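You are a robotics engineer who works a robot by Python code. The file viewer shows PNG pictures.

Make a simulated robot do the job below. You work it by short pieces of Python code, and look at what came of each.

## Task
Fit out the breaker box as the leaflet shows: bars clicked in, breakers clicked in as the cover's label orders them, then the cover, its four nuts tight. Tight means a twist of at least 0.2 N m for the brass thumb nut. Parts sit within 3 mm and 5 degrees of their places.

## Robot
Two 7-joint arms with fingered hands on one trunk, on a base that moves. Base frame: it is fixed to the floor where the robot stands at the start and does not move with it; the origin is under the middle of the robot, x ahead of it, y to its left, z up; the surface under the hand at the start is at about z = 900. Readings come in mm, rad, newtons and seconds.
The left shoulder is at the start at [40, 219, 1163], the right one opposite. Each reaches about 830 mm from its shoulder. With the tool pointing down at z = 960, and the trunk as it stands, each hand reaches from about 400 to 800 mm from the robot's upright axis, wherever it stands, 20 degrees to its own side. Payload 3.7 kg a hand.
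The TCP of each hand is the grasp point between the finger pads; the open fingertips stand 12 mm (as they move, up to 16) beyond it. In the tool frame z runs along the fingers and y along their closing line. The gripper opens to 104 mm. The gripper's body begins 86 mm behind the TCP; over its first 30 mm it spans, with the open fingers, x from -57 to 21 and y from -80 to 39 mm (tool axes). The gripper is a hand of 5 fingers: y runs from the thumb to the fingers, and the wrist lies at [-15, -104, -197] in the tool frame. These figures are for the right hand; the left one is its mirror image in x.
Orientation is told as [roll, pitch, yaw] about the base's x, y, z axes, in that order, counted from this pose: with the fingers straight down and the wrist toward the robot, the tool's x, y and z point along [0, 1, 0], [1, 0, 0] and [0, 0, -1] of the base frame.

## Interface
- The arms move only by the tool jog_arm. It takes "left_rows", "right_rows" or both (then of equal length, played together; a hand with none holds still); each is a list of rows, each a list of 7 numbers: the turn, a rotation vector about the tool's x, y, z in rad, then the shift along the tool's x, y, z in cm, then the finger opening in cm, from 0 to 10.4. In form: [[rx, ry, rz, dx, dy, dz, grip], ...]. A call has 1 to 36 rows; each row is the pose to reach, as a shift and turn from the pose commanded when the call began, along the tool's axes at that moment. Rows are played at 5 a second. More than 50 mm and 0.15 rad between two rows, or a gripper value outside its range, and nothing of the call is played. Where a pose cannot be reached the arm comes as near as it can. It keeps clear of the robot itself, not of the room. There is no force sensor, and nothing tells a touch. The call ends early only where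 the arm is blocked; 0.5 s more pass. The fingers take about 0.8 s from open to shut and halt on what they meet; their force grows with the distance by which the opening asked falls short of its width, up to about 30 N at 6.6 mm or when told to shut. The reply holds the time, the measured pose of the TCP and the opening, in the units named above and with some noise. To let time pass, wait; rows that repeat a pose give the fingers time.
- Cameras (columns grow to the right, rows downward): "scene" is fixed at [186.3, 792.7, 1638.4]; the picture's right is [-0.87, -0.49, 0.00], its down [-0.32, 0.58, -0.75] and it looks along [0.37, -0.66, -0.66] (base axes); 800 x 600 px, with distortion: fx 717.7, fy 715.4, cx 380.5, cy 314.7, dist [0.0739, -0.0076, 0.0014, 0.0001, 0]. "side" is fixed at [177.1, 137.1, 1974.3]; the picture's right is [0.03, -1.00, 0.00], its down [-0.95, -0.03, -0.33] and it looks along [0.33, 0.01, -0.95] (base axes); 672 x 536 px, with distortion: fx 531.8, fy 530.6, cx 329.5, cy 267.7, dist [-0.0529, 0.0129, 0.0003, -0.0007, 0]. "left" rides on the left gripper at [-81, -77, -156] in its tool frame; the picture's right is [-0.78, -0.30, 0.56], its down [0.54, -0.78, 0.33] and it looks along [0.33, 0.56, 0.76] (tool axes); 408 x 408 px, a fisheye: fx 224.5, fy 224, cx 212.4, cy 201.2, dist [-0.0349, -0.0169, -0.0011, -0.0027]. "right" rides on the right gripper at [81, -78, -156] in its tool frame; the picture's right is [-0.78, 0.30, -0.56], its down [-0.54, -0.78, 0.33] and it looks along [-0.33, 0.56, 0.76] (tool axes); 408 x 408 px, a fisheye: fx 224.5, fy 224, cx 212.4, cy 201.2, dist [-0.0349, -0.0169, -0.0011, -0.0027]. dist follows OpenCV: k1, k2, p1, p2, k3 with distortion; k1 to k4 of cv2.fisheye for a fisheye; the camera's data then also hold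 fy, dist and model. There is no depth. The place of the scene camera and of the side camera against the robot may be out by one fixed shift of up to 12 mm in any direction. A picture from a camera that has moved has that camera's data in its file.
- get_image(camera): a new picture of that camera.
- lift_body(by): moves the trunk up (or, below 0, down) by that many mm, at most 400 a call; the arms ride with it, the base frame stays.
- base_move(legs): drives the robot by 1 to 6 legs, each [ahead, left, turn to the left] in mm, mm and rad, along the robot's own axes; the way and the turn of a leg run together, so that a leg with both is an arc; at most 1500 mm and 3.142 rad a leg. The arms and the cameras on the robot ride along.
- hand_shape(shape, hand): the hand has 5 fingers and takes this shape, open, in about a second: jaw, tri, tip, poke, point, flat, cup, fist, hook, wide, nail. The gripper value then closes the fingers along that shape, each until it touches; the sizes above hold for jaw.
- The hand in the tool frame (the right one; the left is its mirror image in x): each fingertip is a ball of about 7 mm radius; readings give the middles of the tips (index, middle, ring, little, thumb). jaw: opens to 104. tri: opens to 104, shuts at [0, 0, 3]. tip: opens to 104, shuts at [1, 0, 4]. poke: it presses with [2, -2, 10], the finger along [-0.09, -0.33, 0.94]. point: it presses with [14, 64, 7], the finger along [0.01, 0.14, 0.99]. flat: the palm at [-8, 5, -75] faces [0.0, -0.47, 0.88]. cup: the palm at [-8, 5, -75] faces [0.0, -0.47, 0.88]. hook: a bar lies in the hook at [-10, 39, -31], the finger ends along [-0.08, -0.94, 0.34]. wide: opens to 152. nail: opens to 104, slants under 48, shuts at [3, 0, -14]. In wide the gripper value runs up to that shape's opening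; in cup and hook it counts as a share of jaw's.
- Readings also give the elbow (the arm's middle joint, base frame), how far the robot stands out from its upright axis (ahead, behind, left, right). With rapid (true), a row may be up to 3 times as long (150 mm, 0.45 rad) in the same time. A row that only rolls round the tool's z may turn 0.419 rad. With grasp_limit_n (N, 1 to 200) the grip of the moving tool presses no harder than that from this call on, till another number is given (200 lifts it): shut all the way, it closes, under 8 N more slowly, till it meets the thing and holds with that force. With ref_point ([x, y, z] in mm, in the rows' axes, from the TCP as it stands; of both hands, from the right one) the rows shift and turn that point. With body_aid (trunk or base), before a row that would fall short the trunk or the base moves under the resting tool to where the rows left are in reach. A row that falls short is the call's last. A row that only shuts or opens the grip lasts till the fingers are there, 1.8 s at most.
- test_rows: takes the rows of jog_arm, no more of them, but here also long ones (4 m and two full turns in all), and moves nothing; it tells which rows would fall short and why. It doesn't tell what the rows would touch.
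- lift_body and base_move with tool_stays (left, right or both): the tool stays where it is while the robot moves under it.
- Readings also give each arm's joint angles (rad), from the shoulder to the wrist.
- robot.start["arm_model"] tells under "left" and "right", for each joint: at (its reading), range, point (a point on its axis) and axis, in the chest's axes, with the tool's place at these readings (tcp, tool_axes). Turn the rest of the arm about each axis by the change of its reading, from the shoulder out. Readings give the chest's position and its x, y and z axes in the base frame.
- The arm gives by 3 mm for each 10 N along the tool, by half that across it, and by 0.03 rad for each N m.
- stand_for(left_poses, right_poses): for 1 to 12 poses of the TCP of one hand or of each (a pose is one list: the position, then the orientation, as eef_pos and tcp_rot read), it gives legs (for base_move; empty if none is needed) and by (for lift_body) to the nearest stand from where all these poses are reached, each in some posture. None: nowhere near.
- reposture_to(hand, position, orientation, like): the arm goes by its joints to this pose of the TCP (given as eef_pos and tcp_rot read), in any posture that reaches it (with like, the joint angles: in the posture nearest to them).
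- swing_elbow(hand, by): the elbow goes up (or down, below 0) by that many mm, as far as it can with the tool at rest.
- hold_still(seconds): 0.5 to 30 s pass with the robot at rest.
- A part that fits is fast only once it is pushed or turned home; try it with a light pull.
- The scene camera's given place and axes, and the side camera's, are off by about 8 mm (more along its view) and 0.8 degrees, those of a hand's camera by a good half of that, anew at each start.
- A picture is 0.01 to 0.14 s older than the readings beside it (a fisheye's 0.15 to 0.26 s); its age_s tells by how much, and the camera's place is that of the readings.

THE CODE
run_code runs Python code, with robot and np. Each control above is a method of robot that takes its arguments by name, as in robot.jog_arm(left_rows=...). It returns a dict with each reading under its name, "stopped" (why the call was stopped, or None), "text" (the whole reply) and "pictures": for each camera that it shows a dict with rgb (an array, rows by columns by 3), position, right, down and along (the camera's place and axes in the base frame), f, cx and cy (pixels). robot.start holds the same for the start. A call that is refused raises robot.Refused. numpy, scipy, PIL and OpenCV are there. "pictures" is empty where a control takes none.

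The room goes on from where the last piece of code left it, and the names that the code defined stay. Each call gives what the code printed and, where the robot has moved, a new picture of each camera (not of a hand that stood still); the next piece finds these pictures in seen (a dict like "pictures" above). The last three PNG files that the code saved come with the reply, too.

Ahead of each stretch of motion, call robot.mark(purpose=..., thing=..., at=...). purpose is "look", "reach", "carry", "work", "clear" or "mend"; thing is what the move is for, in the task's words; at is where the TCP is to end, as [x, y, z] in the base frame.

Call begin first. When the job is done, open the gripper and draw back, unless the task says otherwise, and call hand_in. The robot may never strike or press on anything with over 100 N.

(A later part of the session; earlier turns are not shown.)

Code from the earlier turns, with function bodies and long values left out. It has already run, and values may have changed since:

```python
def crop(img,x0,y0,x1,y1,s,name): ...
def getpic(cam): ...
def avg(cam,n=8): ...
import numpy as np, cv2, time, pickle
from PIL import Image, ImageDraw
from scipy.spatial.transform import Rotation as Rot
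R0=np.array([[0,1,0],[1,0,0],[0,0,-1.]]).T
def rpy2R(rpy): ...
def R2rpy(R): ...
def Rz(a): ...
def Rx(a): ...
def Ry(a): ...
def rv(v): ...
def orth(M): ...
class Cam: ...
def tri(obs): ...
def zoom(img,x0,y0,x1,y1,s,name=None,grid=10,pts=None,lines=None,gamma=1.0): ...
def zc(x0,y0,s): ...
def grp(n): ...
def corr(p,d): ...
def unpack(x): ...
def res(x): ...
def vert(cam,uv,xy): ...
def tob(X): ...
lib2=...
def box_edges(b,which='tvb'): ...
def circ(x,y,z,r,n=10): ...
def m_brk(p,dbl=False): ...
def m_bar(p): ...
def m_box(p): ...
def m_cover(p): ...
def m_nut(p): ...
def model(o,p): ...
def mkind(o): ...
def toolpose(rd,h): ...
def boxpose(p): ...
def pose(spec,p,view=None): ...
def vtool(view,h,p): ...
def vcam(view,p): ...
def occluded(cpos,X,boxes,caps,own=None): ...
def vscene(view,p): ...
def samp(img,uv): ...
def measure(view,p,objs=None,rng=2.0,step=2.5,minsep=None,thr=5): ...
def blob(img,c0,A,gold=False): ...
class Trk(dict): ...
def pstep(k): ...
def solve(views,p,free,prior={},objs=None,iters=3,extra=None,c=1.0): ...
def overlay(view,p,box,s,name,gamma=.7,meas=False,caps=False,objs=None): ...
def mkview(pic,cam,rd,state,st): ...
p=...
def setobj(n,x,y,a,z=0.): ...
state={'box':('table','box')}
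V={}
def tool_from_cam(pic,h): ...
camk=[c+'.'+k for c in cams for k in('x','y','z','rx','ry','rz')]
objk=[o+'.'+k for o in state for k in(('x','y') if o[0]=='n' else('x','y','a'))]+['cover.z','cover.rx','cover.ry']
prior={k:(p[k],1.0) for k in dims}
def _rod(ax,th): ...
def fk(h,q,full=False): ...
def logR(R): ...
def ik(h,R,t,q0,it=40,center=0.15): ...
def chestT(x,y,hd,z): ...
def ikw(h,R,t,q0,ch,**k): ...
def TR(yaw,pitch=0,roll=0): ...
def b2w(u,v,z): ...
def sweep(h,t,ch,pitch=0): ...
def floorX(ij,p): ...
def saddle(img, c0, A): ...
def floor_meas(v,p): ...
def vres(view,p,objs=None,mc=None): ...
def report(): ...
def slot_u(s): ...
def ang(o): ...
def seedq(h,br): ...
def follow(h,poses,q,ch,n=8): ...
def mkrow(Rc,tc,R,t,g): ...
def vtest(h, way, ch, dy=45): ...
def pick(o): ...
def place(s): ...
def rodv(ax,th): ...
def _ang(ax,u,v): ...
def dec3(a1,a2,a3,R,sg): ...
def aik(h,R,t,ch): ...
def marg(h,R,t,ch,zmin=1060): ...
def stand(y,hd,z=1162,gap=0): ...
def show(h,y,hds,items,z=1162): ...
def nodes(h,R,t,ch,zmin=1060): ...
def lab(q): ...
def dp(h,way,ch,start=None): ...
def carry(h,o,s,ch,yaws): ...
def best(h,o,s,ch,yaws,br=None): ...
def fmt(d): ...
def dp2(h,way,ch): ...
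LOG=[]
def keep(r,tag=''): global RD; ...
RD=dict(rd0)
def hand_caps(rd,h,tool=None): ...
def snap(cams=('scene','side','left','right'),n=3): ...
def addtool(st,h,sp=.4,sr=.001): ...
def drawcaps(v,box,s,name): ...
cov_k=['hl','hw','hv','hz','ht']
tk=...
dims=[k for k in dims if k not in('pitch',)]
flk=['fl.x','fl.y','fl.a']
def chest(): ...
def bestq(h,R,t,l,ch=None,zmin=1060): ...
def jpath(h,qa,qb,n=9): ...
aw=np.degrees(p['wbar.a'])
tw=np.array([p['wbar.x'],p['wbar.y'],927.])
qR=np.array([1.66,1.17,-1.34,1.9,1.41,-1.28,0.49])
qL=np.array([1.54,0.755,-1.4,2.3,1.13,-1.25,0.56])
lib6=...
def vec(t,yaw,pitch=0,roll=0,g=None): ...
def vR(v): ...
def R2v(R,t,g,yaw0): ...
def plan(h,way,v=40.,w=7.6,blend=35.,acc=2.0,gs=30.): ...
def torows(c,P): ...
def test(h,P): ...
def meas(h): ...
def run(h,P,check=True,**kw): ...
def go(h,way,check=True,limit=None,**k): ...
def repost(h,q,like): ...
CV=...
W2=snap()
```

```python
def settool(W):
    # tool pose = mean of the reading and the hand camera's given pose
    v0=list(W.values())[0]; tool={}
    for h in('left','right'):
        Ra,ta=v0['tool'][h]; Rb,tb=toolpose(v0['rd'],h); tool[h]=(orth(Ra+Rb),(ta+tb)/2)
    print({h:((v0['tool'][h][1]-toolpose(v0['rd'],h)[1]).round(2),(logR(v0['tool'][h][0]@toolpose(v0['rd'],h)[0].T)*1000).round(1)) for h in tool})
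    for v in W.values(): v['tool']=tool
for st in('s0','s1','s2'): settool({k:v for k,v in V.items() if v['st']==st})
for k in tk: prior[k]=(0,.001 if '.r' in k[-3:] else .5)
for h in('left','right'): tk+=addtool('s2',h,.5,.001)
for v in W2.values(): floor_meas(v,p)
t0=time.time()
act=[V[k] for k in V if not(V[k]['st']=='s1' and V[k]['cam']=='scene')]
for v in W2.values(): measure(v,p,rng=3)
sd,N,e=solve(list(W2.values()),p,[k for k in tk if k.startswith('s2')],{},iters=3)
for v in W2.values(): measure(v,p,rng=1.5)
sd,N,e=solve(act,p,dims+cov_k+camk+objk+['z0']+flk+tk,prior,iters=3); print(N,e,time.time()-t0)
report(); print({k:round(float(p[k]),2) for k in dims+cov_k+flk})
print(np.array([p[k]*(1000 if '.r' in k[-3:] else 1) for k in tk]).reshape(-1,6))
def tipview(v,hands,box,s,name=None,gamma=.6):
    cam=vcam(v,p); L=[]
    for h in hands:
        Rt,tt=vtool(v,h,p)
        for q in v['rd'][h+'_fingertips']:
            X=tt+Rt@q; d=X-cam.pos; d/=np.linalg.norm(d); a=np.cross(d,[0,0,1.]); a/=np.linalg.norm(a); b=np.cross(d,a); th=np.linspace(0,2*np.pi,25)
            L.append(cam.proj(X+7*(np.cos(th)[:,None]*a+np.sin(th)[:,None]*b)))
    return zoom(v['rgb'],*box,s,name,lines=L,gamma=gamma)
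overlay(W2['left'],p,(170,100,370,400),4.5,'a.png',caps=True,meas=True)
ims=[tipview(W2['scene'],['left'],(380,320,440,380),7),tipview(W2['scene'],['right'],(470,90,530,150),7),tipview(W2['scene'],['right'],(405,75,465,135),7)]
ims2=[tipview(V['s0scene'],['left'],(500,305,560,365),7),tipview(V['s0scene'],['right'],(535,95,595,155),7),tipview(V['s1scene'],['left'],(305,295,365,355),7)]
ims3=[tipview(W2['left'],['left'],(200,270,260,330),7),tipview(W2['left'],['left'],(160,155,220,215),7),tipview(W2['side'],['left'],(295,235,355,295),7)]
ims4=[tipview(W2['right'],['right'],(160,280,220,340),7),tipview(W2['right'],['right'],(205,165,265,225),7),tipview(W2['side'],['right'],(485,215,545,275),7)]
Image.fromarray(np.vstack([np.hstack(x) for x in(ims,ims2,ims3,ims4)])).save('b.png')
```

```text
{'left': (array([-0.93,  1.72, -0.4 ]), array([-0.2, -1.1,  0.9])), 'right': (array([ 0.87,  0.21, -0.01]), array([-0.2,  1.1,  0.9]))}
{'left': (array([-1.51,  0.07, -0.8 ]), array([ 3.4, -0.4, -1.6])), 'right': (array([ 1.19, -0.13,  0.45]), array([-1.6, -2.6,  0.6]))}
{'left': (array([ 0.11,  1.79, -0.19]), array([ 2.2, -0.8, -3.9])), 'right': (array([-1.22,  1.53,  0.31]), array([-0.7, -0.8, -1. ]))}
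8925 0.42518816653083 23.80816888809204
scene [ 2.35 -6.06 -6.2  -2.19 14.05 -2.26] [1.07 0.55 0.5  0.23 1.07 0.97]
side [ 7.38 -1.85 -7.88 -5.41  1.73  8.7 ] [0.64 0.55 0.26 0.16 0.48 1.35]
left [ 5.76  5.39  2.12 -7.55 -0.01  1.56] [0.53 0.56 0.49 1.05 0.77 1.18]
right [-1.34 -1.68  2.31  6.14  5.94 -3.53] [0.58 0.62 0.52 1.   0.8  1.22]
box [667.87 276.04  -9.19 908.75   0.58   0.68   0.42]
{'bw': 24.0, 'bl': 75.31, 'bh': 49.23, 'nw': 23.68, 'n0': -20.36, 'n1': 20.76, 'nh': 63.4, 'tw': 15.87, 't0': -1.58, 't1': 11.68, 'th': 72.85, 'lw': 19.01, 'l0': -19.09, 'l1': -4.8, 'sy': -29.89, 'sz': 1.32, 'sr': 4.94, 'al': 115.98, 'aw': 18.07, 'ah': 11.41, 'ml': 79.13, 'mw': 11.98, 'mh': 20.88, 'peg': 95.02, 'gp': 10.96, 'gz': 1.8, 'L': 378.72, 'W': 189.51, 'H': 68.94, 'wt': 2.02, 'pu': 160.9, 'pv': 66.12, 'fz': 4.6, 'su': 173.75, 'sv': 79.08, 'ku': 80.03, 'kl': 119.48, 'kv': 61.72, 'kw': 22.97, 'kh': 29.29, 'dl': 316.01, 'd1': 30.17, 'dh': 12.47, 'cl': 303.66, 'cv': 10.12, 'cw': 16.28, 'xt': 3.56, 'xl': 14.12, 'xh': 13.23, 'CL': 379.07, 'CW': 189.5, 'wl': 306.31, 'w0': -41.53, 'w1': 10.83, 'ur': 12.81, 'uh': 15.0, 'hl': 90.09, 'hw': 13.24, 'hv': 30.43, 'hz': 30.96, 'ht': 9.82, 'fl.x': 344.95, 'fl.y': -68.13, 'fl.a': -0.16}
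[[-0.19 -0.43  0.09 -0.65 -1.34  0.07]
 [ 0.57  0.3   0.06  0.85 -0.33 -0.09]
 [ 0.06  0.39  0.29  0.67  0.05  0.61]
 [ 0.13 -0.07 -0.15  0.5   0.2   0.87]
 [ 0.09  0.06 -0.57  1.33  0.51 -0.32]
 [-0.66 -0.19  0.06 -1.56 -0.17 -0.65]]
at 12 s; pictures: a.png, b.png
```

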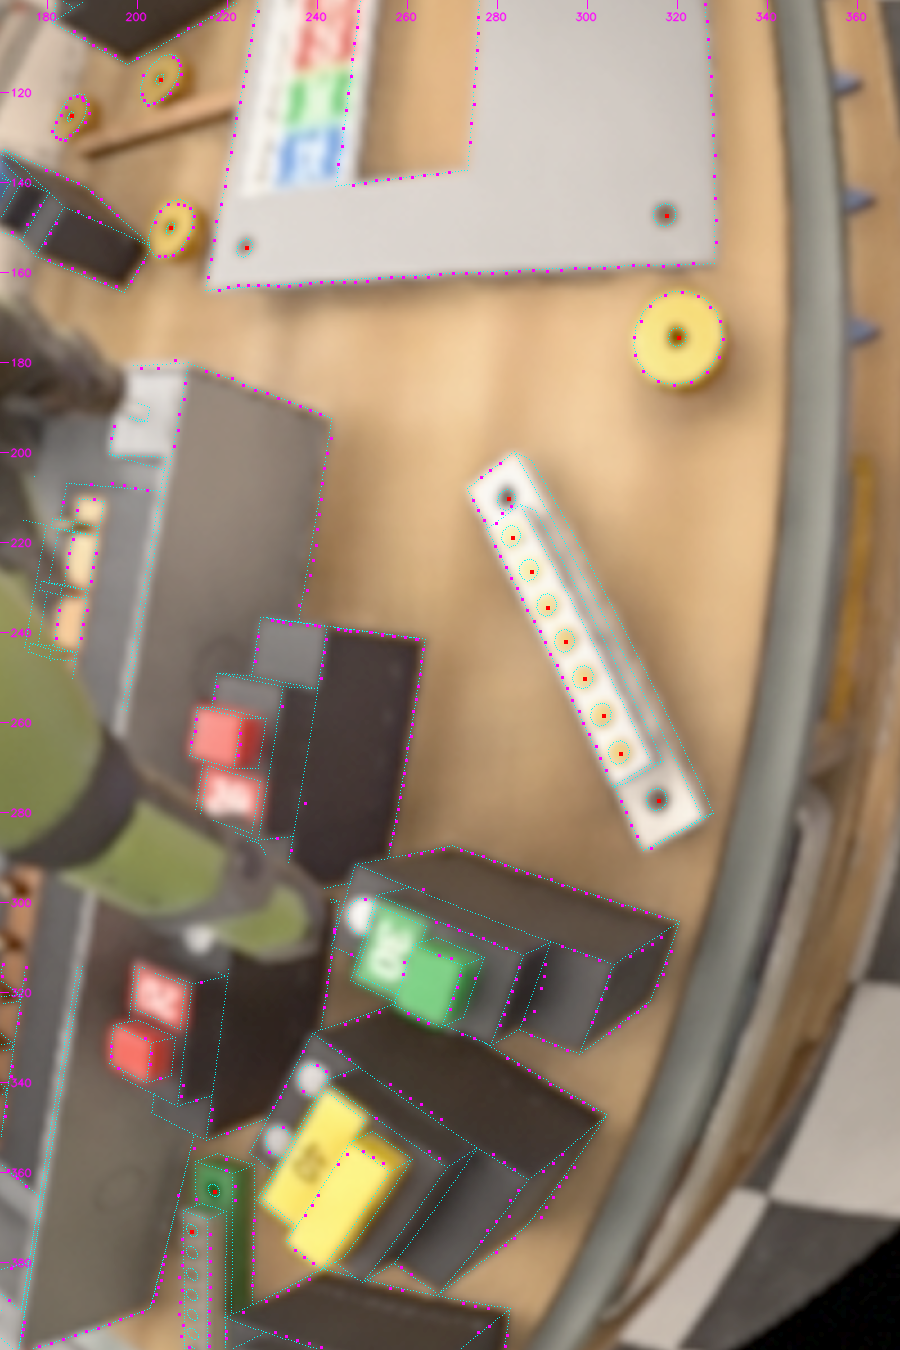

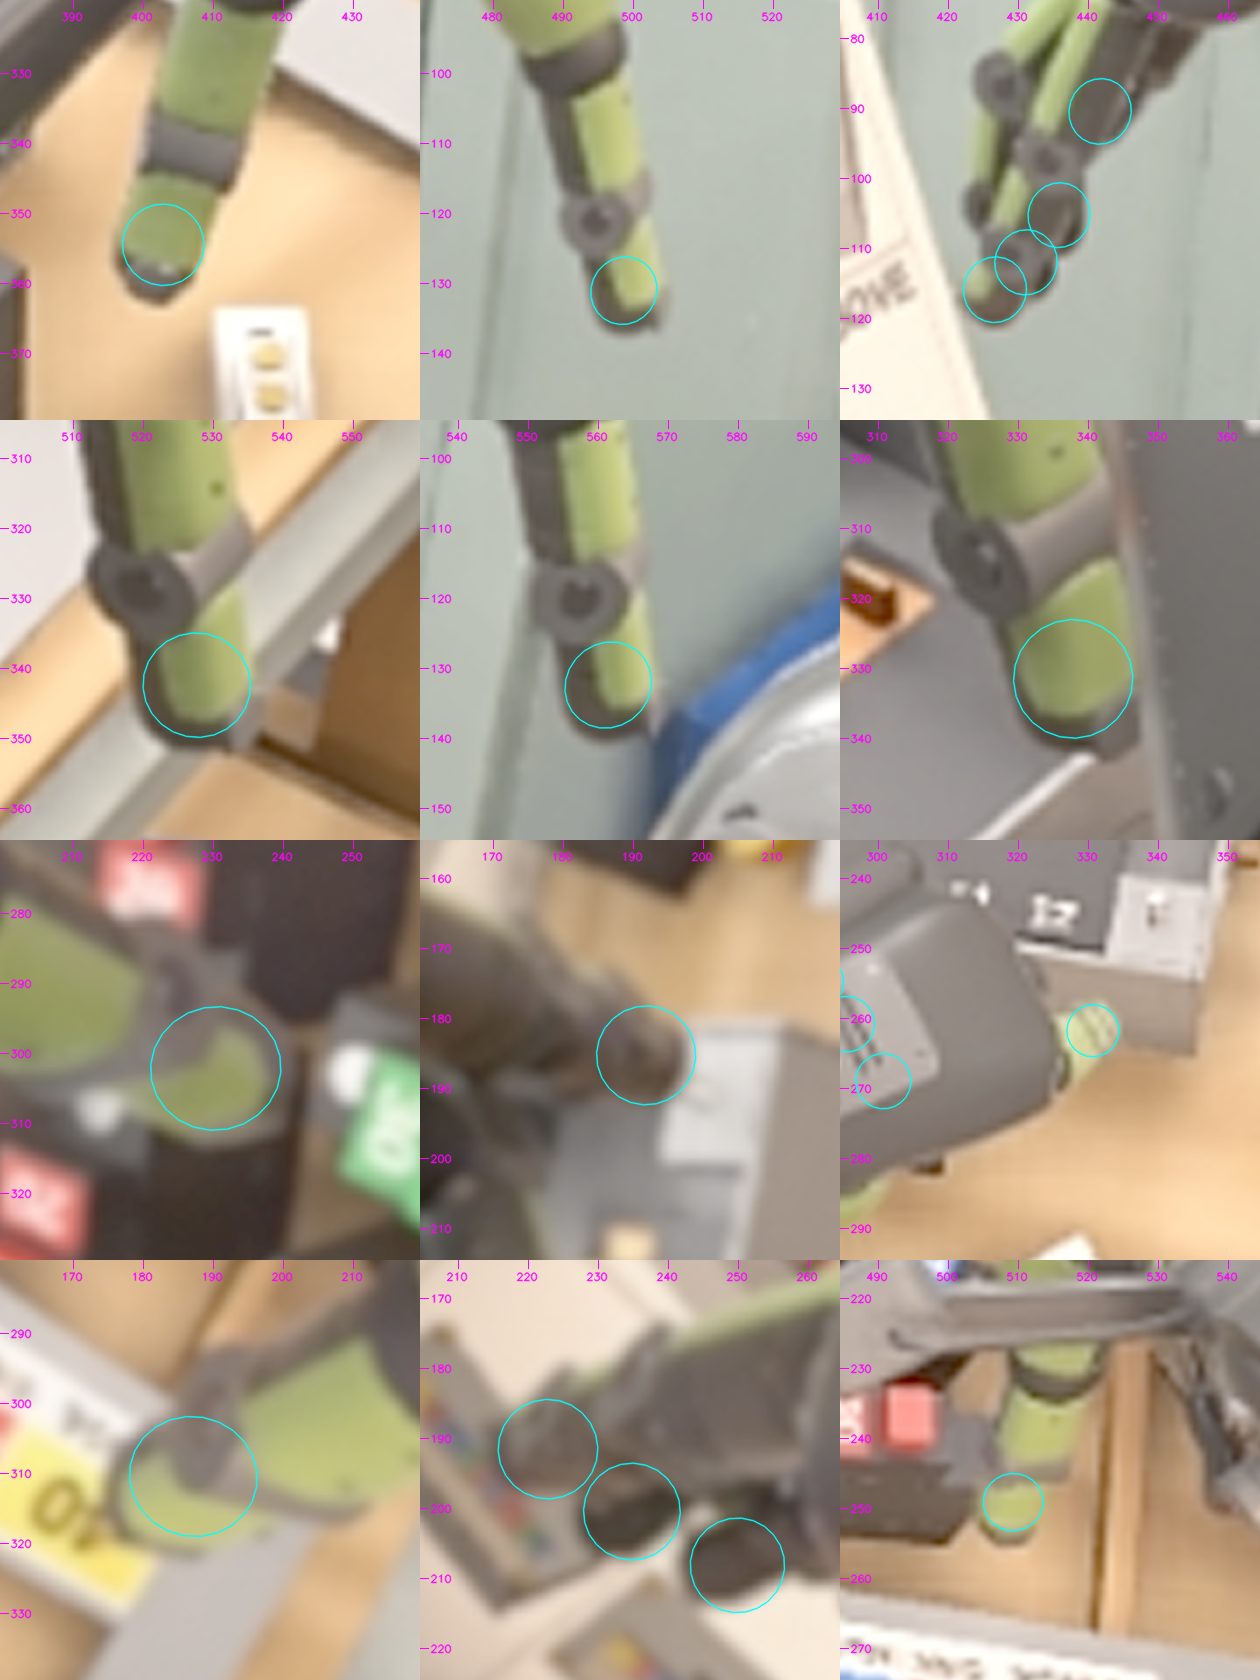

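```python
lib7=r'''
def settool(W,w=.3):
    v0=list(W.values())[0]; tool={}
    for h in('left','right'):
        Ra,ta=v0['tool'][h]; Rb,tb=toolpose(v0['rd'],h); tool[h]=(orth(w*Ra+(1-w)*Rb),w*ta+(1-w)*tb)
    for v in W.values(): v['tool']=tool
def obstacles(skip=()):
    out=[]
    for o,spec in state.items():
        if o in skip or spec[0]=='hand': continue
        R,t=pose(spec,p); out.append((o,R,t,model(o,p)[0]))
    out.append(('board',np.eye(3),np.zeros(3),[(360,900,-400,560,800,p['z0'])]))
    a=np.array([750.,33,905]); b=np.array([686.4,-381,900]); c=np.array([877,14.3,1176.]); ex=(b-a)/np.linalg.norm(b-a); ez=c-a-((c-a)@ex)*ex; Hh=np.linalg.norm(ez); ez/=Hh
    out.append(('leaflet',np.stack([ex,np.cross(ez,ex),ez],1),a,[(0,420,-2,4,0,Hh)]))
    return out
def sdist(X,obs):
    best=np.full(len(X),1e9); who=np.array(['']*len(X),dtype=object)
    for o,R,t,B in obs:
        Y=(X-t)@R; B=np.array(B); d=np.maximum(B[None,:,0::2]-Y[:,None],Y[:,None]-B[None,:,1::2])
        dd=(np.linalg.norm(np.maximum(d,0),axis=2)+np.minimum(d.max(2),0)).min(1); k=dd<best; best[k]=dd[k]; who[k]=o
    return best,who
def clear(h,P,skip=(),tips=None,held=None,g0=None):
    obs=obstacles(skip); res={}
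    t0=np.array(RD[h+'_fingertips'] if tips is None else tips,float); g0=RD[h+'_grip_width'] if g0 is None else g0
    names=['fore','wrist','palm','palm','palm','cam']+[f+s for f in('idx','mid','ring','lit','thumb') for s in'123']
    for i,q in enumerate(P):
        tp=t0.copy(); act=tp[:,2]>-25
        if held is None: tp[act,1]+=np.sign(tp[act,1])*(q[6]-g0)/2
        rd=dict(RD); rd[h+'_fingertips']=tp; Cp=hand_caps(rd,h,(vR(q),q[:3]))[:21]; X=[];r=[];nm=[]
        for n,(a,b,ra) in list(zip(names,Cp))[1:]:
            for s in np.linspace(0,1,5): X.append(a+(b-a)*s); r.append(abs(ra)-(1.5*s+.3 if n[-1]=='3' else 1.5)); nm.append(n)
        if held is not None:
            Rh,th=pose(state[held],p,dict(tool={h:(vR(q),q[:3])},st='x'))
            for b in model(held,p)[0]:
                for e in box_edges(b,'b'):
                    for s in np.linspace(0,1,8): X.append(th+Rh@(np.array(e[0])*s+np.array(e[1])*(1-s))); r.append(0); nm.append('HELD')
        d,who=sdist(np.array(X),obs); d=d-np.array(r)
        for j in np.where(d<15)[0]:
            k=(nm[j],who[j])
            if k not in res or d[j]<res[k][0]: res[k]=(d[j],i)
    print('clear(%d rows):'%len(P),', '.join('%s-%s %.1f@%d'%(*k,*v) for k,v in sorted(res.items(),key=lambda x:x[1][0])[:10]))
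'''
open('lib7.py','w').write(lib7); exec(lib7)
def objw(o): return np.array([p[o+'.x'],p[o+'.y'],p['z0']])
aw=np.degrees(p['wbar.a']); print(objw('wbar'),aw)
Rg=TR(aw,0,12); gb=objw('wbar')+[0,0,19.3]-Rg@[0,-.5,5]
P=plan('left',[vec(gb+[0,0,55],aw,0,12,93),vec(gb+[0,0,16],aw,0,12,93)])
clear('left',np.vstack([P,vec(gb,aw,0,12,93)]))
r=run('left',P); print(RD['left_fingertips'],RD['left_joint angles'])
W3=snap(('scene','side','left')); settool(W3)
```

```text
[447.76 183.54 908.75] -60.355674746285914
clear(6 rows): idx3-wbar 3.0@5, thumb3-wbar 3.5@5
t 13.7 left 5 rows; cmd [447.1 182.6 948.9 -60.4   0.   12.   93. ] err [ 0.89 -1.09 -0.04  0.14 -0.06 -0.03] grip 93.6 trunk 1221.4
["left joints allow a turn about the tool's z of: [4.014, -0.873]"]
[[-0.8, 54.5, 4.2], [8.4, -4.4, -47.3], [24.8, -6.6, -54.1], [35.9, -8.1, -61.4], [-0.4, -53.3, 3.7]] [1.257, 0.749, -1.588, 2.428, 0.656, -1.241, 0.749]
s3
at 14 s; pictures: scene, left, side
```

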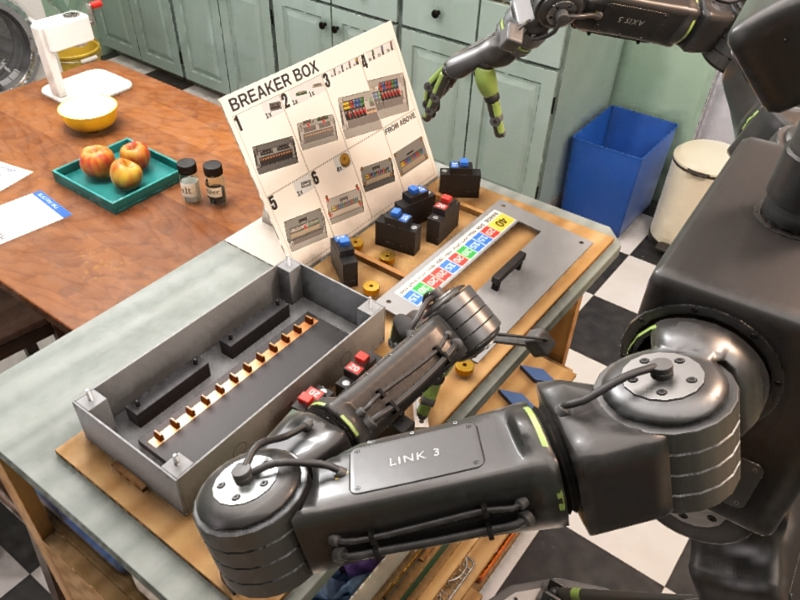

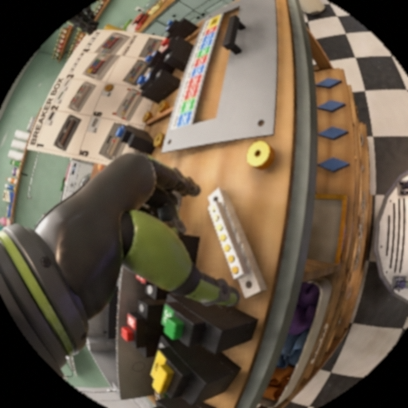

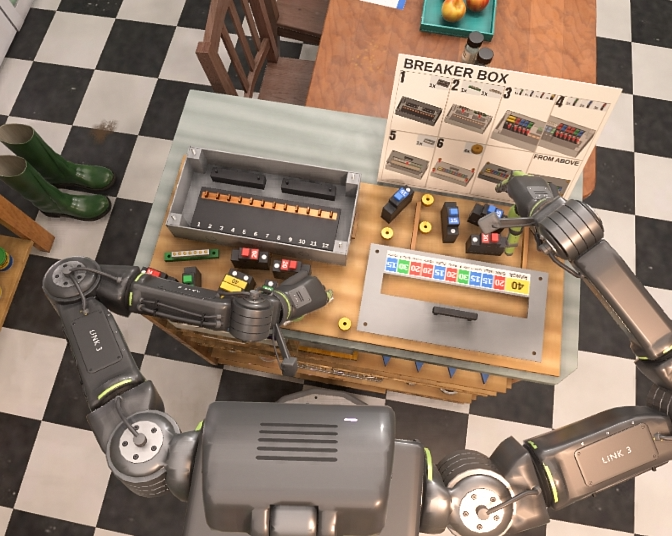

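```python
def locate(W,h,objs=None,free=[],rngs=(2.5,1.5,1.2),sp=1.5,sr=.004,views=None):
    v=W[h]; ks=addtool(v['st'],h,sp,sr); vs=[W[c] for c in (views or [h])]
    for rng in rngs:
        for u in vs: measure(u,p,rng=rng,objs=objs)
        sd,N,e=solve(vs,p,ks+free,prior,objs=objs,iters=2)
    a=R2v(*vtool(v,h,p),v['rd'][h+'_grip_width'],CV[h][3]); print('N',N,'e %.2f'%e,'actual-cmd',(a-CV[h])[:6].round(2),'actual-read',(a-meas(h))[:6].round(2),'sd',np.round([sd[k] for k in ks[:3]],2))
    for k in ks: prior[k]=(0,.001 if '.r' in k[-3:] else .5)
    if free: print({k:(round(p[k]*(57.3 if pstep(k)<1e-3 else 1),2),round(sd[k]*(57.3 if pstep(k)<1e-3 else 1),2)) for k in free})
    return a
a=locate(W3,'left'); tk+=addtool('s3','left',.5,.001); floor_meas(W3['left'],p)
act=act+[W3['left']]
sd,N,e=solve(act,p,dims+cov_k+camk+objk+['z0']+flk+tk,prior,iters=2); report()
a=R2v(*vtool(W3['left'],'left',p),93,CV['left'][3]); print(a-CV['left'],objw('wbar'),RD['left_elbow'])
Rb,tb=pose(state['wbar'],p)
for q in np.array(RD['left_fingertips'])[[0,4]]: print(Rb.T@(a[:3]+vR(a)@q-tb))
overlay(W3['left'],p,(160,130,300,330),6,'a.png',caps=True,meas=True)
tipview(W3['left'],['left'],(160,130,300,330),6,'b.png')
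```

```text
N 745 e 0.51 actual-cmd [-1.26  0.65  4.42  0.05  0.05  0.05] actual-read [-2.15  1.74  4.46 -0.09  0.11  0.08] sd [0.08 0.06 0.09]
scene [ 2.94 -5.84 -6.12 -2.06 13.55 -2.86] [0.98 0.51 0.45 0.22 1.04 0.94]
side [ 8.24 -1.87 -8.01 -5.5   1.37  7.91] [0.57 0.49 0.24 0.16 0.47 1.32]
left [ 5.69  5.12  1.08 -8.14 -0.14  1.44] [0.46 0.49 0.44 1.02 0.68 1.11]
right [-0.96 -1.47  2.81  6.42  5.61 -4.18] [0.54 0.58 0.49 0.99 0.79 1.2 ]
box [667.97 275.77  -9.15 908.14   0.51   0.64   0.4 ]
[-0.57  0.08  3.03  0.05 -0.01  0.03  0.  ] [447.77 183.02 908.14] [412.1, 551.9, 1147.7]
[54.19 -1.19 39.57]
[-53.61  -0.83  40.13]
at 14 s; pictures: a.png, b.png
```

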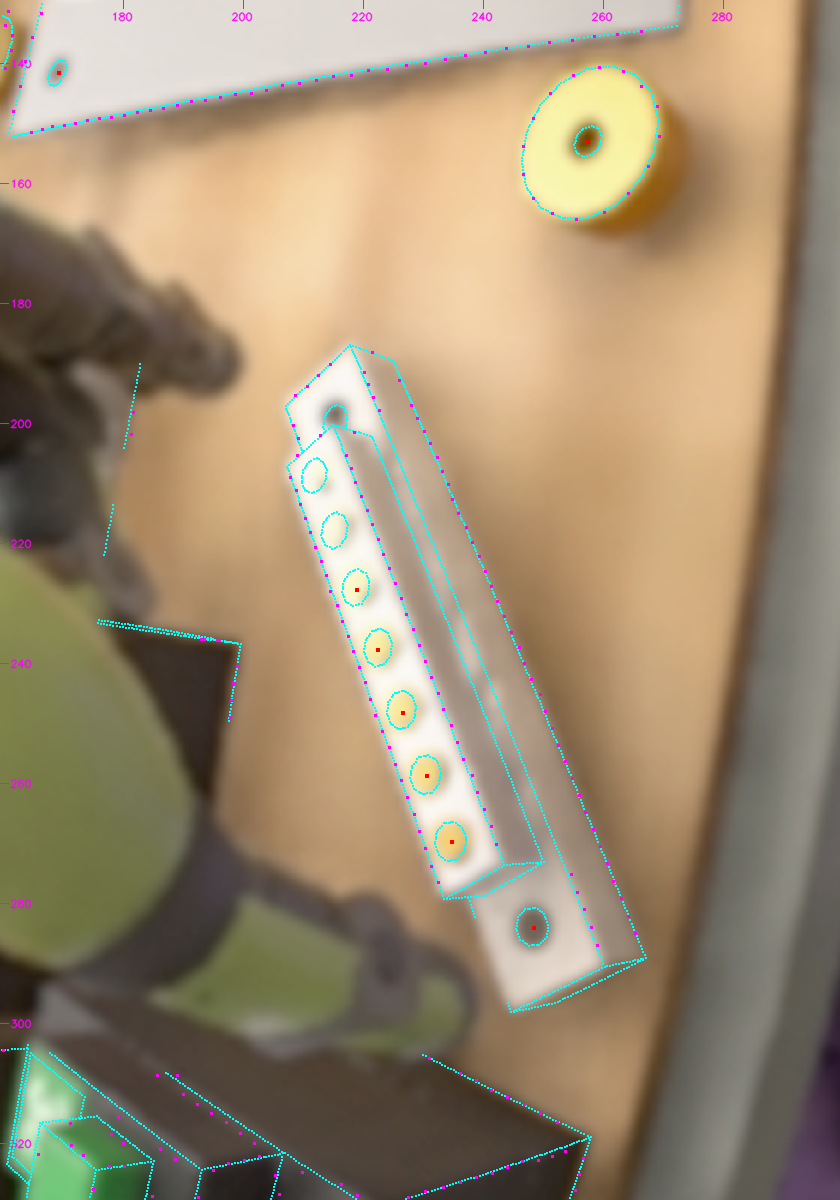

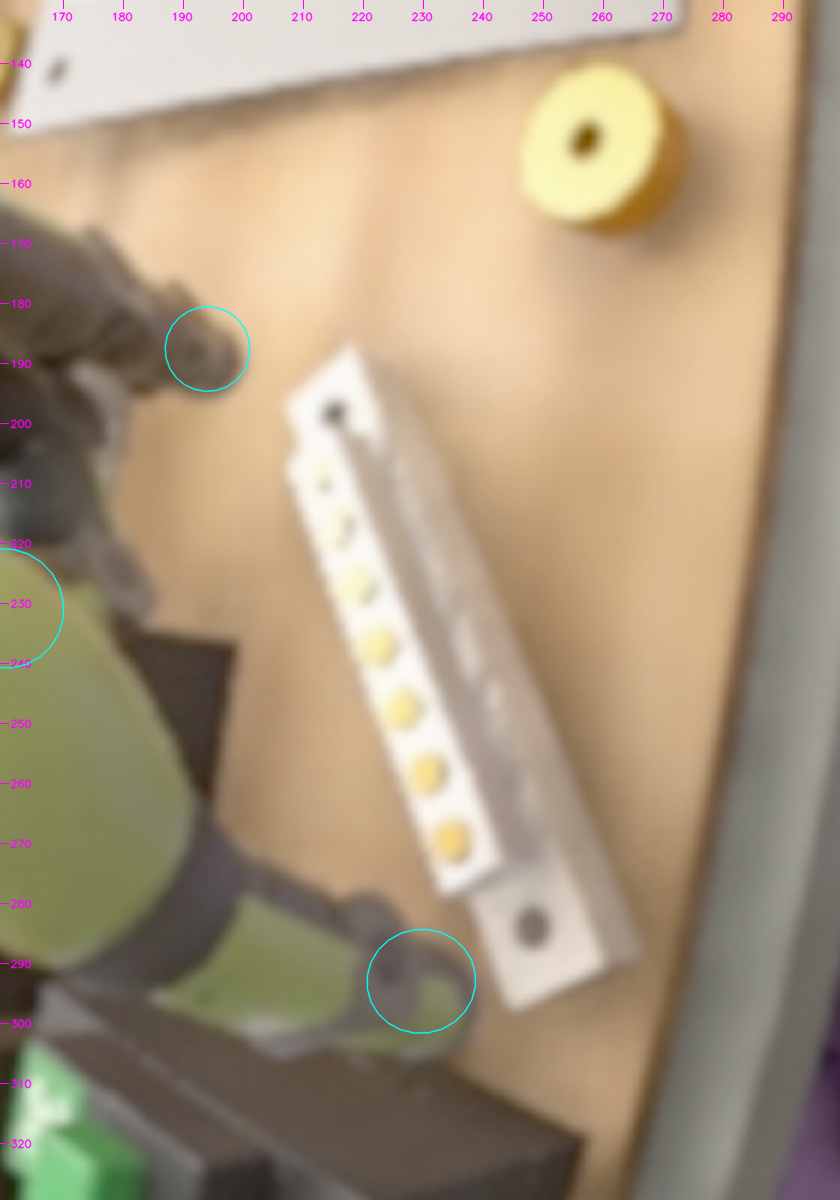

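```python
print(W3['left']['c0'].p['age_s'])
act=[v for v in act if v['st']!='s3']; tk=[k for k in tk if not k.startswith('s3')]
sd,N,e=solve(act,p,dims+cov_k+camk+objk+['z0']+flk+tk,prior,iters=2); report()
r=keep(robot.hold_still(seconds=0.5),'hold'); print(meas('left')-CV['left'],RD['left_fingertips'])
W3=snap(('left',)); settool(W3)
a=locate(W3,'left')
tipview(W3['left'],['left'],(160,130,300,330),6,'b.png')
```

```text
0.208
scene [ 2.3  -6.06 -6.16 -2.17 14.07 -2.25] [1.07 0.55 0.5  0.23 1.07 0.97]
side [ 7.41 -1.9  -7.88 -5.42  1.74  8.7 ] [0.64 0.55 0.26 0.16 0.48 1.35]
left [ 5.75  5.35  2.12 -7.57 -0.02  1.63] [0.53 0.56 0.49 1.05 0.77 1.18]
right [-1.3  -1.71  2.36  6.11  5.95 -3.53] [0.58 0.62 0.52 1.   0.8  1.22]
box [667.93 276.    -9.19 908.72   0.58   0.68   0.42]
[ 0.89 -1.19  0.16  0.14 -0.17 -0.03  0.6 ] [[-0.8, 54.5, 4.2], [8.4, -4.4, -47.3], [24.8, -6.6, -54.1], [35.9, -8.1, -61.4], [-0.4, -53.3, 3.7]]
s4
N 770 e 0.50 actual-cmd [-1.94  0.25  1.66  0.05  0.06  0.01] actual-read [-2.83  1.43  1.5  -0.09  0.23  0.03] sd [0.08 0.06 0.08]
at 14 s; pictures: scene, side, b.png
```

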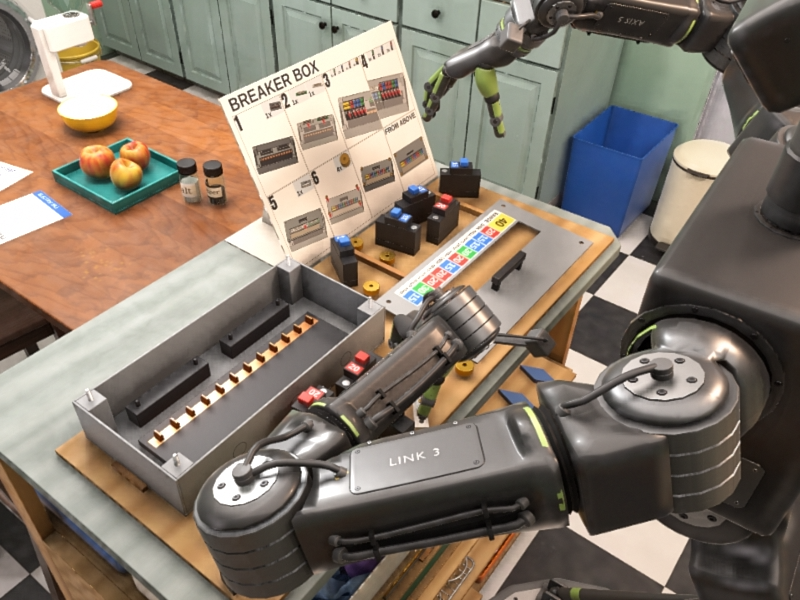

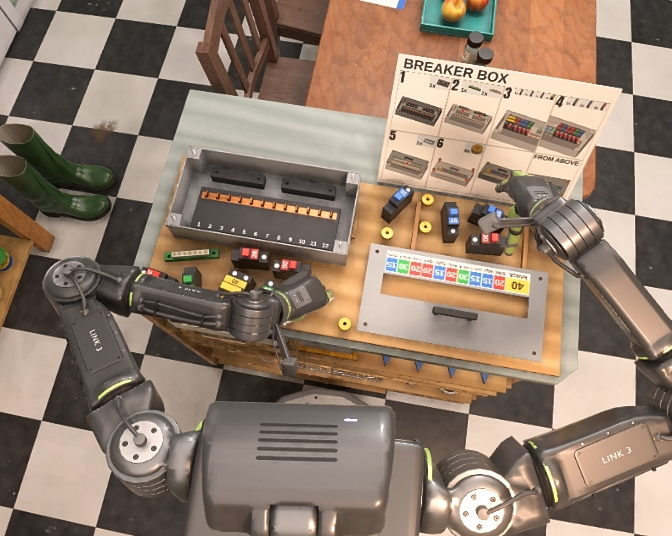

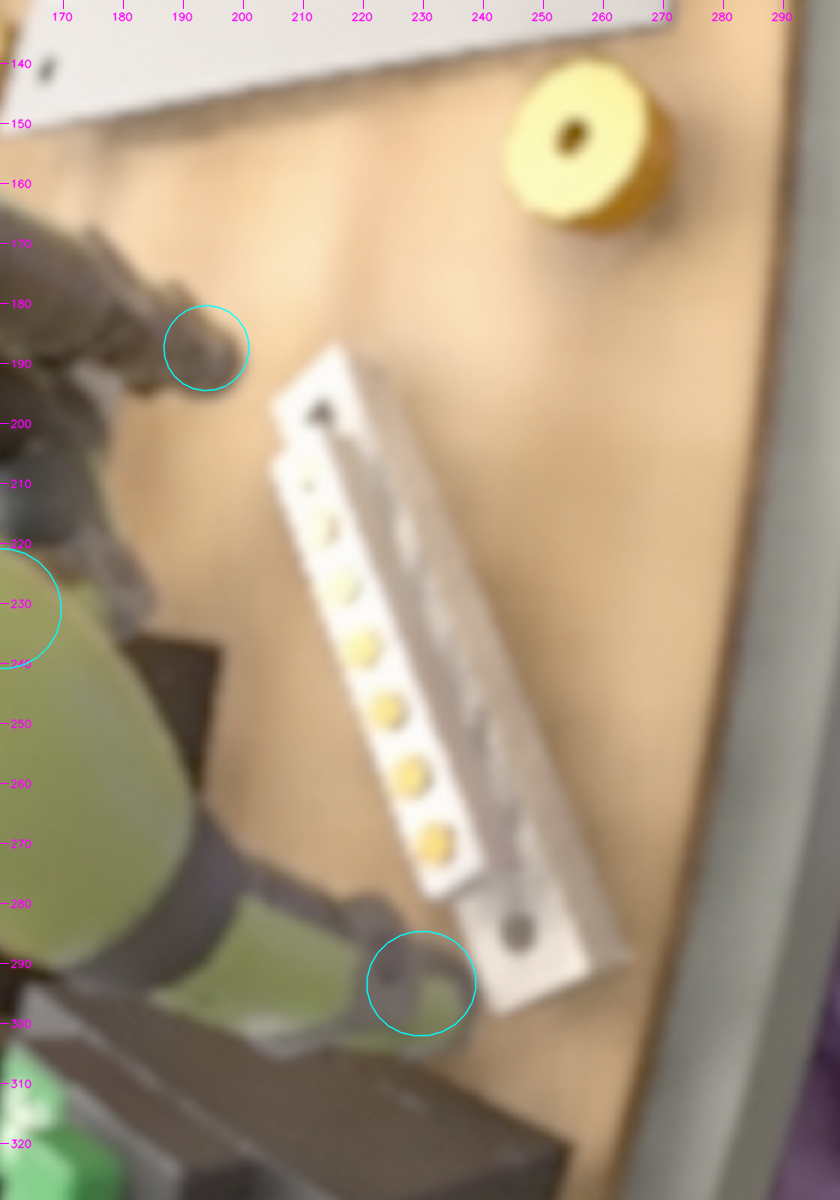

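```python
for k in tk:
    if k.startswith('s2.left'): prior[k]=(0,.02 if '.r' in k[-3:] else 5.)
tk+=addtool('s4','left',.5,.001); floor_meas(W3['left'],p); act=act+[W3['left']]
def calib(it=2):
    global sd
    sd,N,e=solve(act,p,dims+cov_k+camk+objk+['z0']+flk+tk,prior,iters=it); print(N,e); report()
    for i in range(0,len(tk),6): print(tk[i][:-2],np.array([p[k]*(1000 if '.r' in k[-3:] else 1) for k in tk[i:i+6]]))
calib(3)
a=R2v(*vtool(W3['left'],'left',p),93,CV['left'][3]); print(a-CV['left'],objw('wbar'),RD['left_elbow'])
Rb,tb=pose(state['wbar'],p)
for q in np.array(RD['left_fingertips'])[[0,4]]: print(Rb.T@(a[:3]+vR(a)@q-tb))
ims=[tipview(V['s2scene'],['left'],(380,320,440,380),7),tipview(V['s2scene'],['right'],(470,90,530,150),7),tipview(V['s2scene'],['right'],(405,75,465,135),7)]
ims2=[tipview(V['s0scene'],['left'],(500,305,560,365),7),tipview(V['s0scene'],['right'],(535,95,595,155),7),tipview(V['s1scene'],['left'],(305,295,365,355),7)]
ims3=[tipview(W3['left'],['left'],(200,260,260,320),7),tipview(W3['left'],['left'],(160,155,220,215),7),tipview(V['s1side'],['left'],(100,235,160,295),7)]
Image.fromarray(np.vstack([np.hstack(x) for x in(ims,ims2,ims3)])).save('b.png')
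```

```text
9703 0.43067337461838656
scene [ 3.34 -7.04 -5.01 -2.13 13.48 -2.82] [1.03 0.54 0.49 0.22 1.06 0.95]
side [ 9.53 -2.28 -7.82 -5.47  1.41  7.92] [0.63 0.55 0.25 0.16 0.47 1.33]
left [ 6.7   4.05  1.01 -7.99 -0.12  1.41] [0.53 0.56 0.49 1.04 0.77 1.17]
right [ 0.24 -1.16  3.35  6.49  5.65 -4.14] [0.58 0.62 0.52 0.99 0.8  1.21]
box [668.31 274.39  -9.15 908.55   0.57   0.68   0.4 ]
s0.left [-0.01 -0.5  -0.51 -0.81 -1.36  0.35]
s0.right [ 0.5   0.22  0.07  0.86 -0.3  -0.05]
s1.left [ 0.25  0.39 -0.29  0.65 -0.18  0.94]
s1.right [ 0.16 -0.02 -0.12  0.53  0.21  0.88]
s2.left [ 2.12 -0.77 -1.1   1.25  0.71  0.18]
s2.right [-0.6  -0.21  0.03 -1.56 -0.19 -0.66]
s4.left [-0.32  0.25  0.6   1.75  0.54 -0.82]
[ 0.09 -0.52  1.03  0.04 -0.03  0.02  0.  ] [448.19 181.69 908.55] [412.1, 551.9, 1147.7]
[53.68 -0.63 37.17]
[-54.12  -0.24  37.69]
at 14 s; pictures: b.png
```

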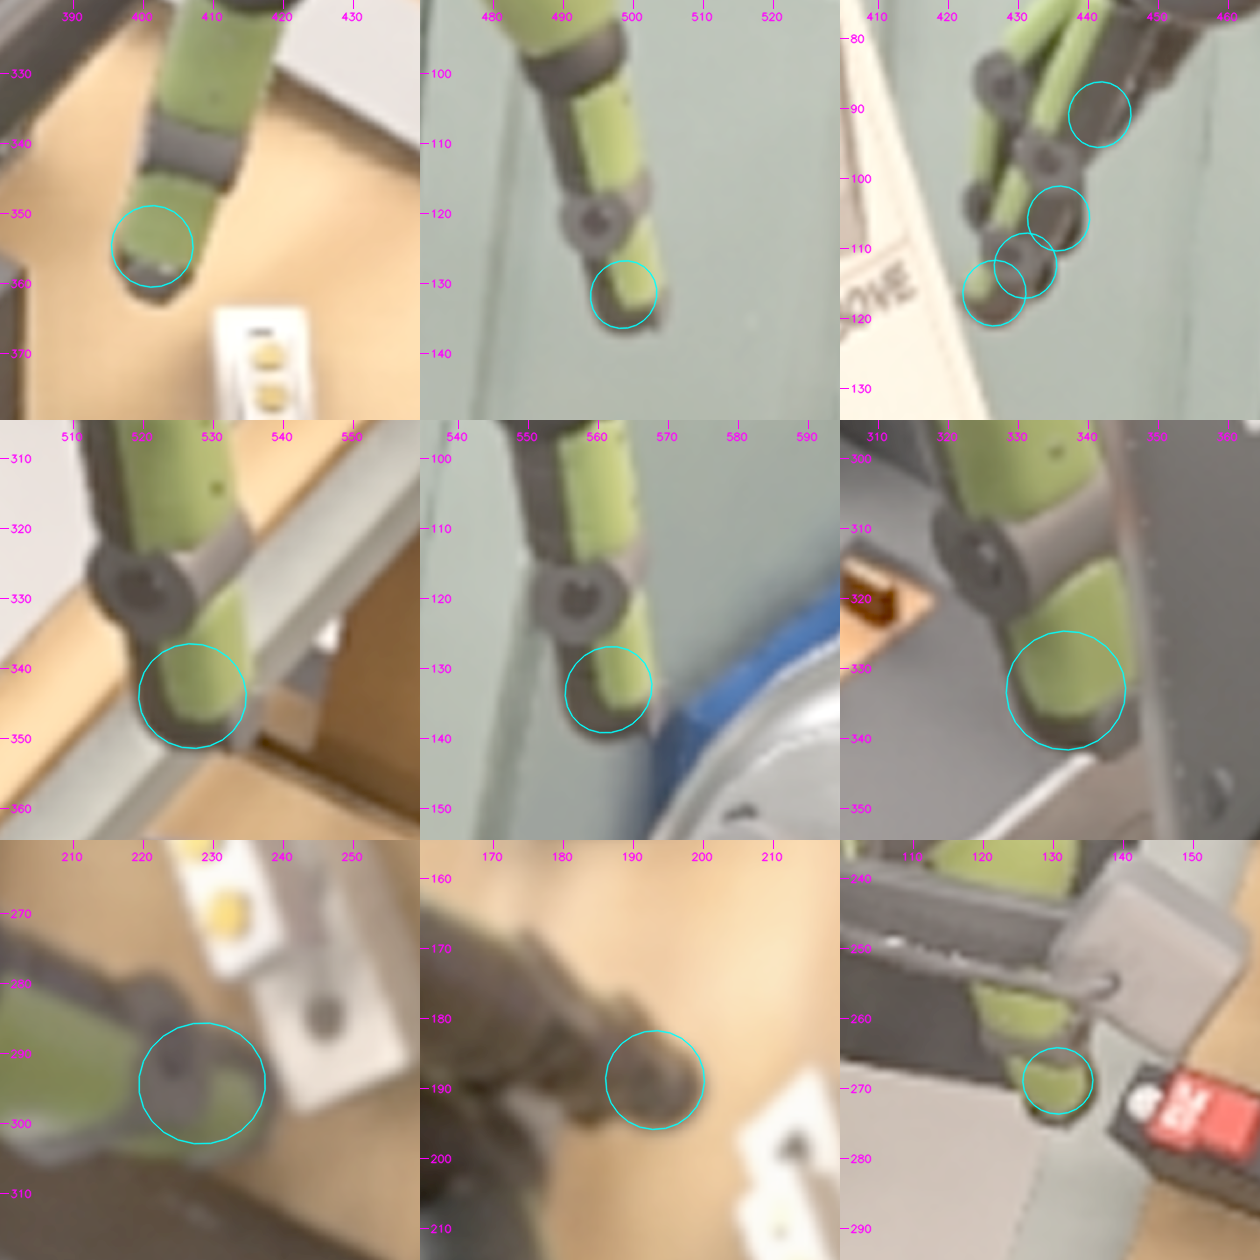

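```python
def rel(h,d=(0,0,0),dy=0,g=None):
    q=CV[h].copy(); q[:3]+=d; q[3]+=dy
    if g is not None: q[6]=g
    return q
def shut(h,limit,g=0):
    q=CV[h].copy(); q[6]=g; r=run(h,[q],check=False,grasp_limit_n=limit); print(RD[h+'_fingertips']); return r
def settle(P,n=1): return np.vstack([P]+[P[-1:]]*n)
q=rel('left',Rb@[0.2,0.4,-16.9])
r=run('left',plan('left',[q],v=10))
r=shut('left',20)
```

```text
t 15.3 left 4 rows; cmd [447.6 182.6 932.  -60.4   0.   12.   93. ] err [ 0.25 -0.81  1.36  0.14 -0.06 -0.03] grip 93.6 trunk 1223.7
["left joints allow a turn about the tool's z of: [4.014, -0.873]"]
t 16.4 left 1 rows; cmd [447.6 182.6 932.  -60.4   0.   12.    0. ] err [ 0.15 -0.91  1.66  0.14 -0.06 -0.03] grip 76.6 trunk 1223.7
["left joints allow a turn about the tool's z of: [4.014, -0.873]"]
[[-0.4, 45.5, 3.7], [9.1, -3.7, -48.9], [24.7, -6.8, -57.3], [35.7, -8.0, -63.6], [-0.9, -44.2, 3.0]]
at 16 s; pictures: scene, left, side
```

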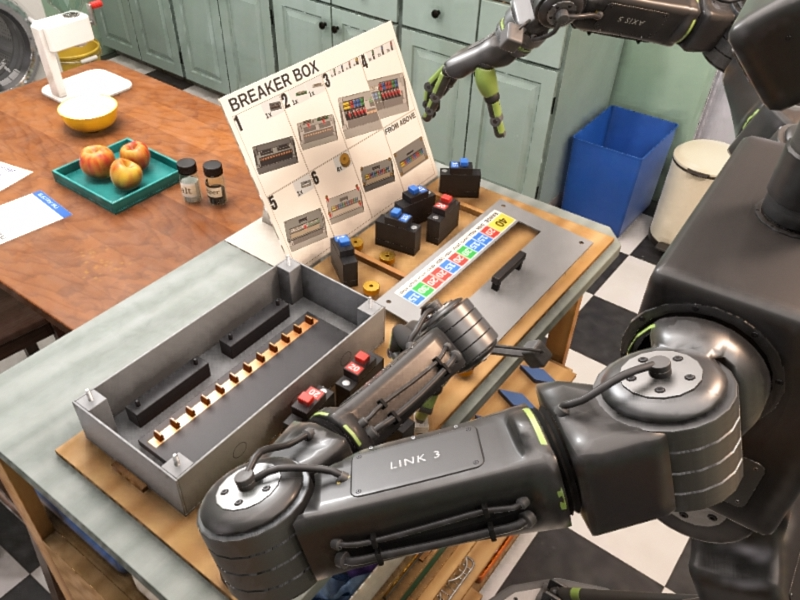

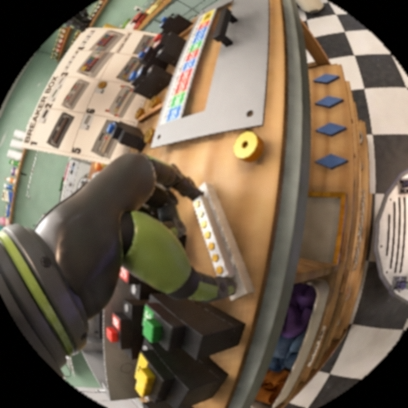

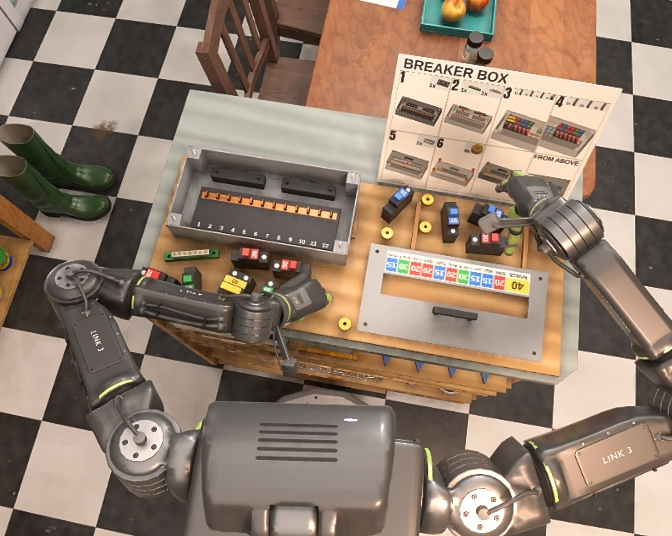

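```python
W=snap(('left',)); settool(W)
def newpose(W,o,name,spec_kind='table',h=None):
    # give object o a fresh pose 'name' (same place), from this view on
    v=list(W.values())[0]; R,t=pose(state[o],p,v)
    if spec_kind=='table': Rr,tr=R,t-[0,0,p['z0']]; spec=('table',name)
    elif spec_kind=='box':
        Rb,tb=boxpose(p); Rr,tr=Rb.T@R,Rb.T@(t-tb); spec=('box',name)
    else:
        Rt,tt=vtool(v,h,p); Rt=Rt@R0.T@Rz(-np.pi/2); Rr,tr=Rt.T@R,Rt.T@(t-tt); spec=('hand',name,h)
    a=np.arctan2(Rr[1,0]-Rr[0,1],Rr[0,0]+Rr[1,1]); w=logR(Rz(-a)@Rr); a+=w[2]; w=logR(Rz(-a)@Rr)
    ks=[name+'.'+k for k in('x','y','z','a','rx','ry')]
    for k,x in zip(ks,[*tr,a,w[0],w[1]]): p[k]=x; prior[k]=(x,.05 if pstep(k)<1e-3 else 3.)
    state[o]=spec
    for u in W.values(): u['state']=dict(state)
    return ks
ks=newpose(W,'wbar','wbar2')
a=locate(W,'left',free=ks)
def tipsin(v,h,o):
    Rt,tt=vtool(v,h,p); Rb,tb=pose(v['state'][o],p,v); return np.array([Rb.T@(tt+Rt@q-tb) for q in v['rd'][h+'_fingertips']])
print(tipsin(W['left'],'left','wbar')[[0,4]])
overlay(W['left'],p,(170,160,280,320),7,'a.png',caps=True,meas=True)
tipview(W['left'],['left'],(170,160,280,320),7,'b.png')
```

```text
s5
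N 717 e 0.48 actual-cmd [ 0.44  0.42  0.84  0.04  0.06 -0.04] actual-read [ 0.29  1.34 -0.82 -0.1   0.12 -0.02] sd [0.09 0.07 0.08]
{'wbar2.x': (np.float64(447.29), np.float64(0.72)), 'wbar2.y': (np.float64(181.93), np.float64(0.27)), 'wbar2.z': (np.float64(0.77), np.float64(0.73)), 'wbar2.a': (np.float64(-60.24), np.float64(0.36)), 'wbar2.rx': (np.float64(-0.5), np.float64(0.49)), 'wbar2.ry': (np.float64(-0.0), np.float64(0.45))}
[[ 44.89   1.3   19.82]
 [-44.81   0.77  20.5 ]]
Traceback (most recent call last):
  File "code33", line 22, in <module>
    overlay(W['left'],p,(170,160,280,320),7,'a.png',caps=True,meas=True)
    ~~~~~~~^^^^^^^^^^^^^^^^^^^^^^^^^^^^^^^^^^^^^^^^^^^^^^^^^^^^^^^^^^^^^
IndexError: index 1120 is out of bounds for axis 0 with size 1120
at 16 s; pictures: none, as the robot has not moved
```

```python
lib2=lib2.replace("(u[:,0]<im.shape[1]-1)&(u[:,1]<im.shape[0]-1)","(u[:,0]<im.shape[1]-4)&(u[:,1]<im.shape[0]-4)")
import re
exec(lib2[lib2.index('def overlay'):lib2.index('def mkview')])
a=locate(W,'left',free=ks[:2]+ks[3:4]) if not p.update({'wbar2.z':0.,'wbar2.rx':0.,'wbar2.ry':0.}) else None
print(tipsin(W['left'],'left','wbar')[[0,4]])
overlay(W['left'],p,(170,160,280,320),7,'a.png',caps=True,meas=True)
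tipview(W['left'],['left'],(170,160,280,320),7,'b.png')
```

```text
N 719 e 0.49 actual-cmd [ 0.46  0.42  0.82  0.05  0.06 -0.03] actual-read [ 0.32  1.33 -0.85 -0.09  0.12 -0.01] sd [0.09 0.07 0.08]
{'wbar2.x': (np.float64(448.14), np.float64(0.11)), 'wbar2.y': (np.float64(181.94), np.float64(0.13)), 'wbar2.a': (np.float64(-60.26), np.float64(0.14))}
[[ 44.49   0.77  20.55]
 [-45.21   0.22  21.23]]
at 16 s; pictures: a.png, b.png
```

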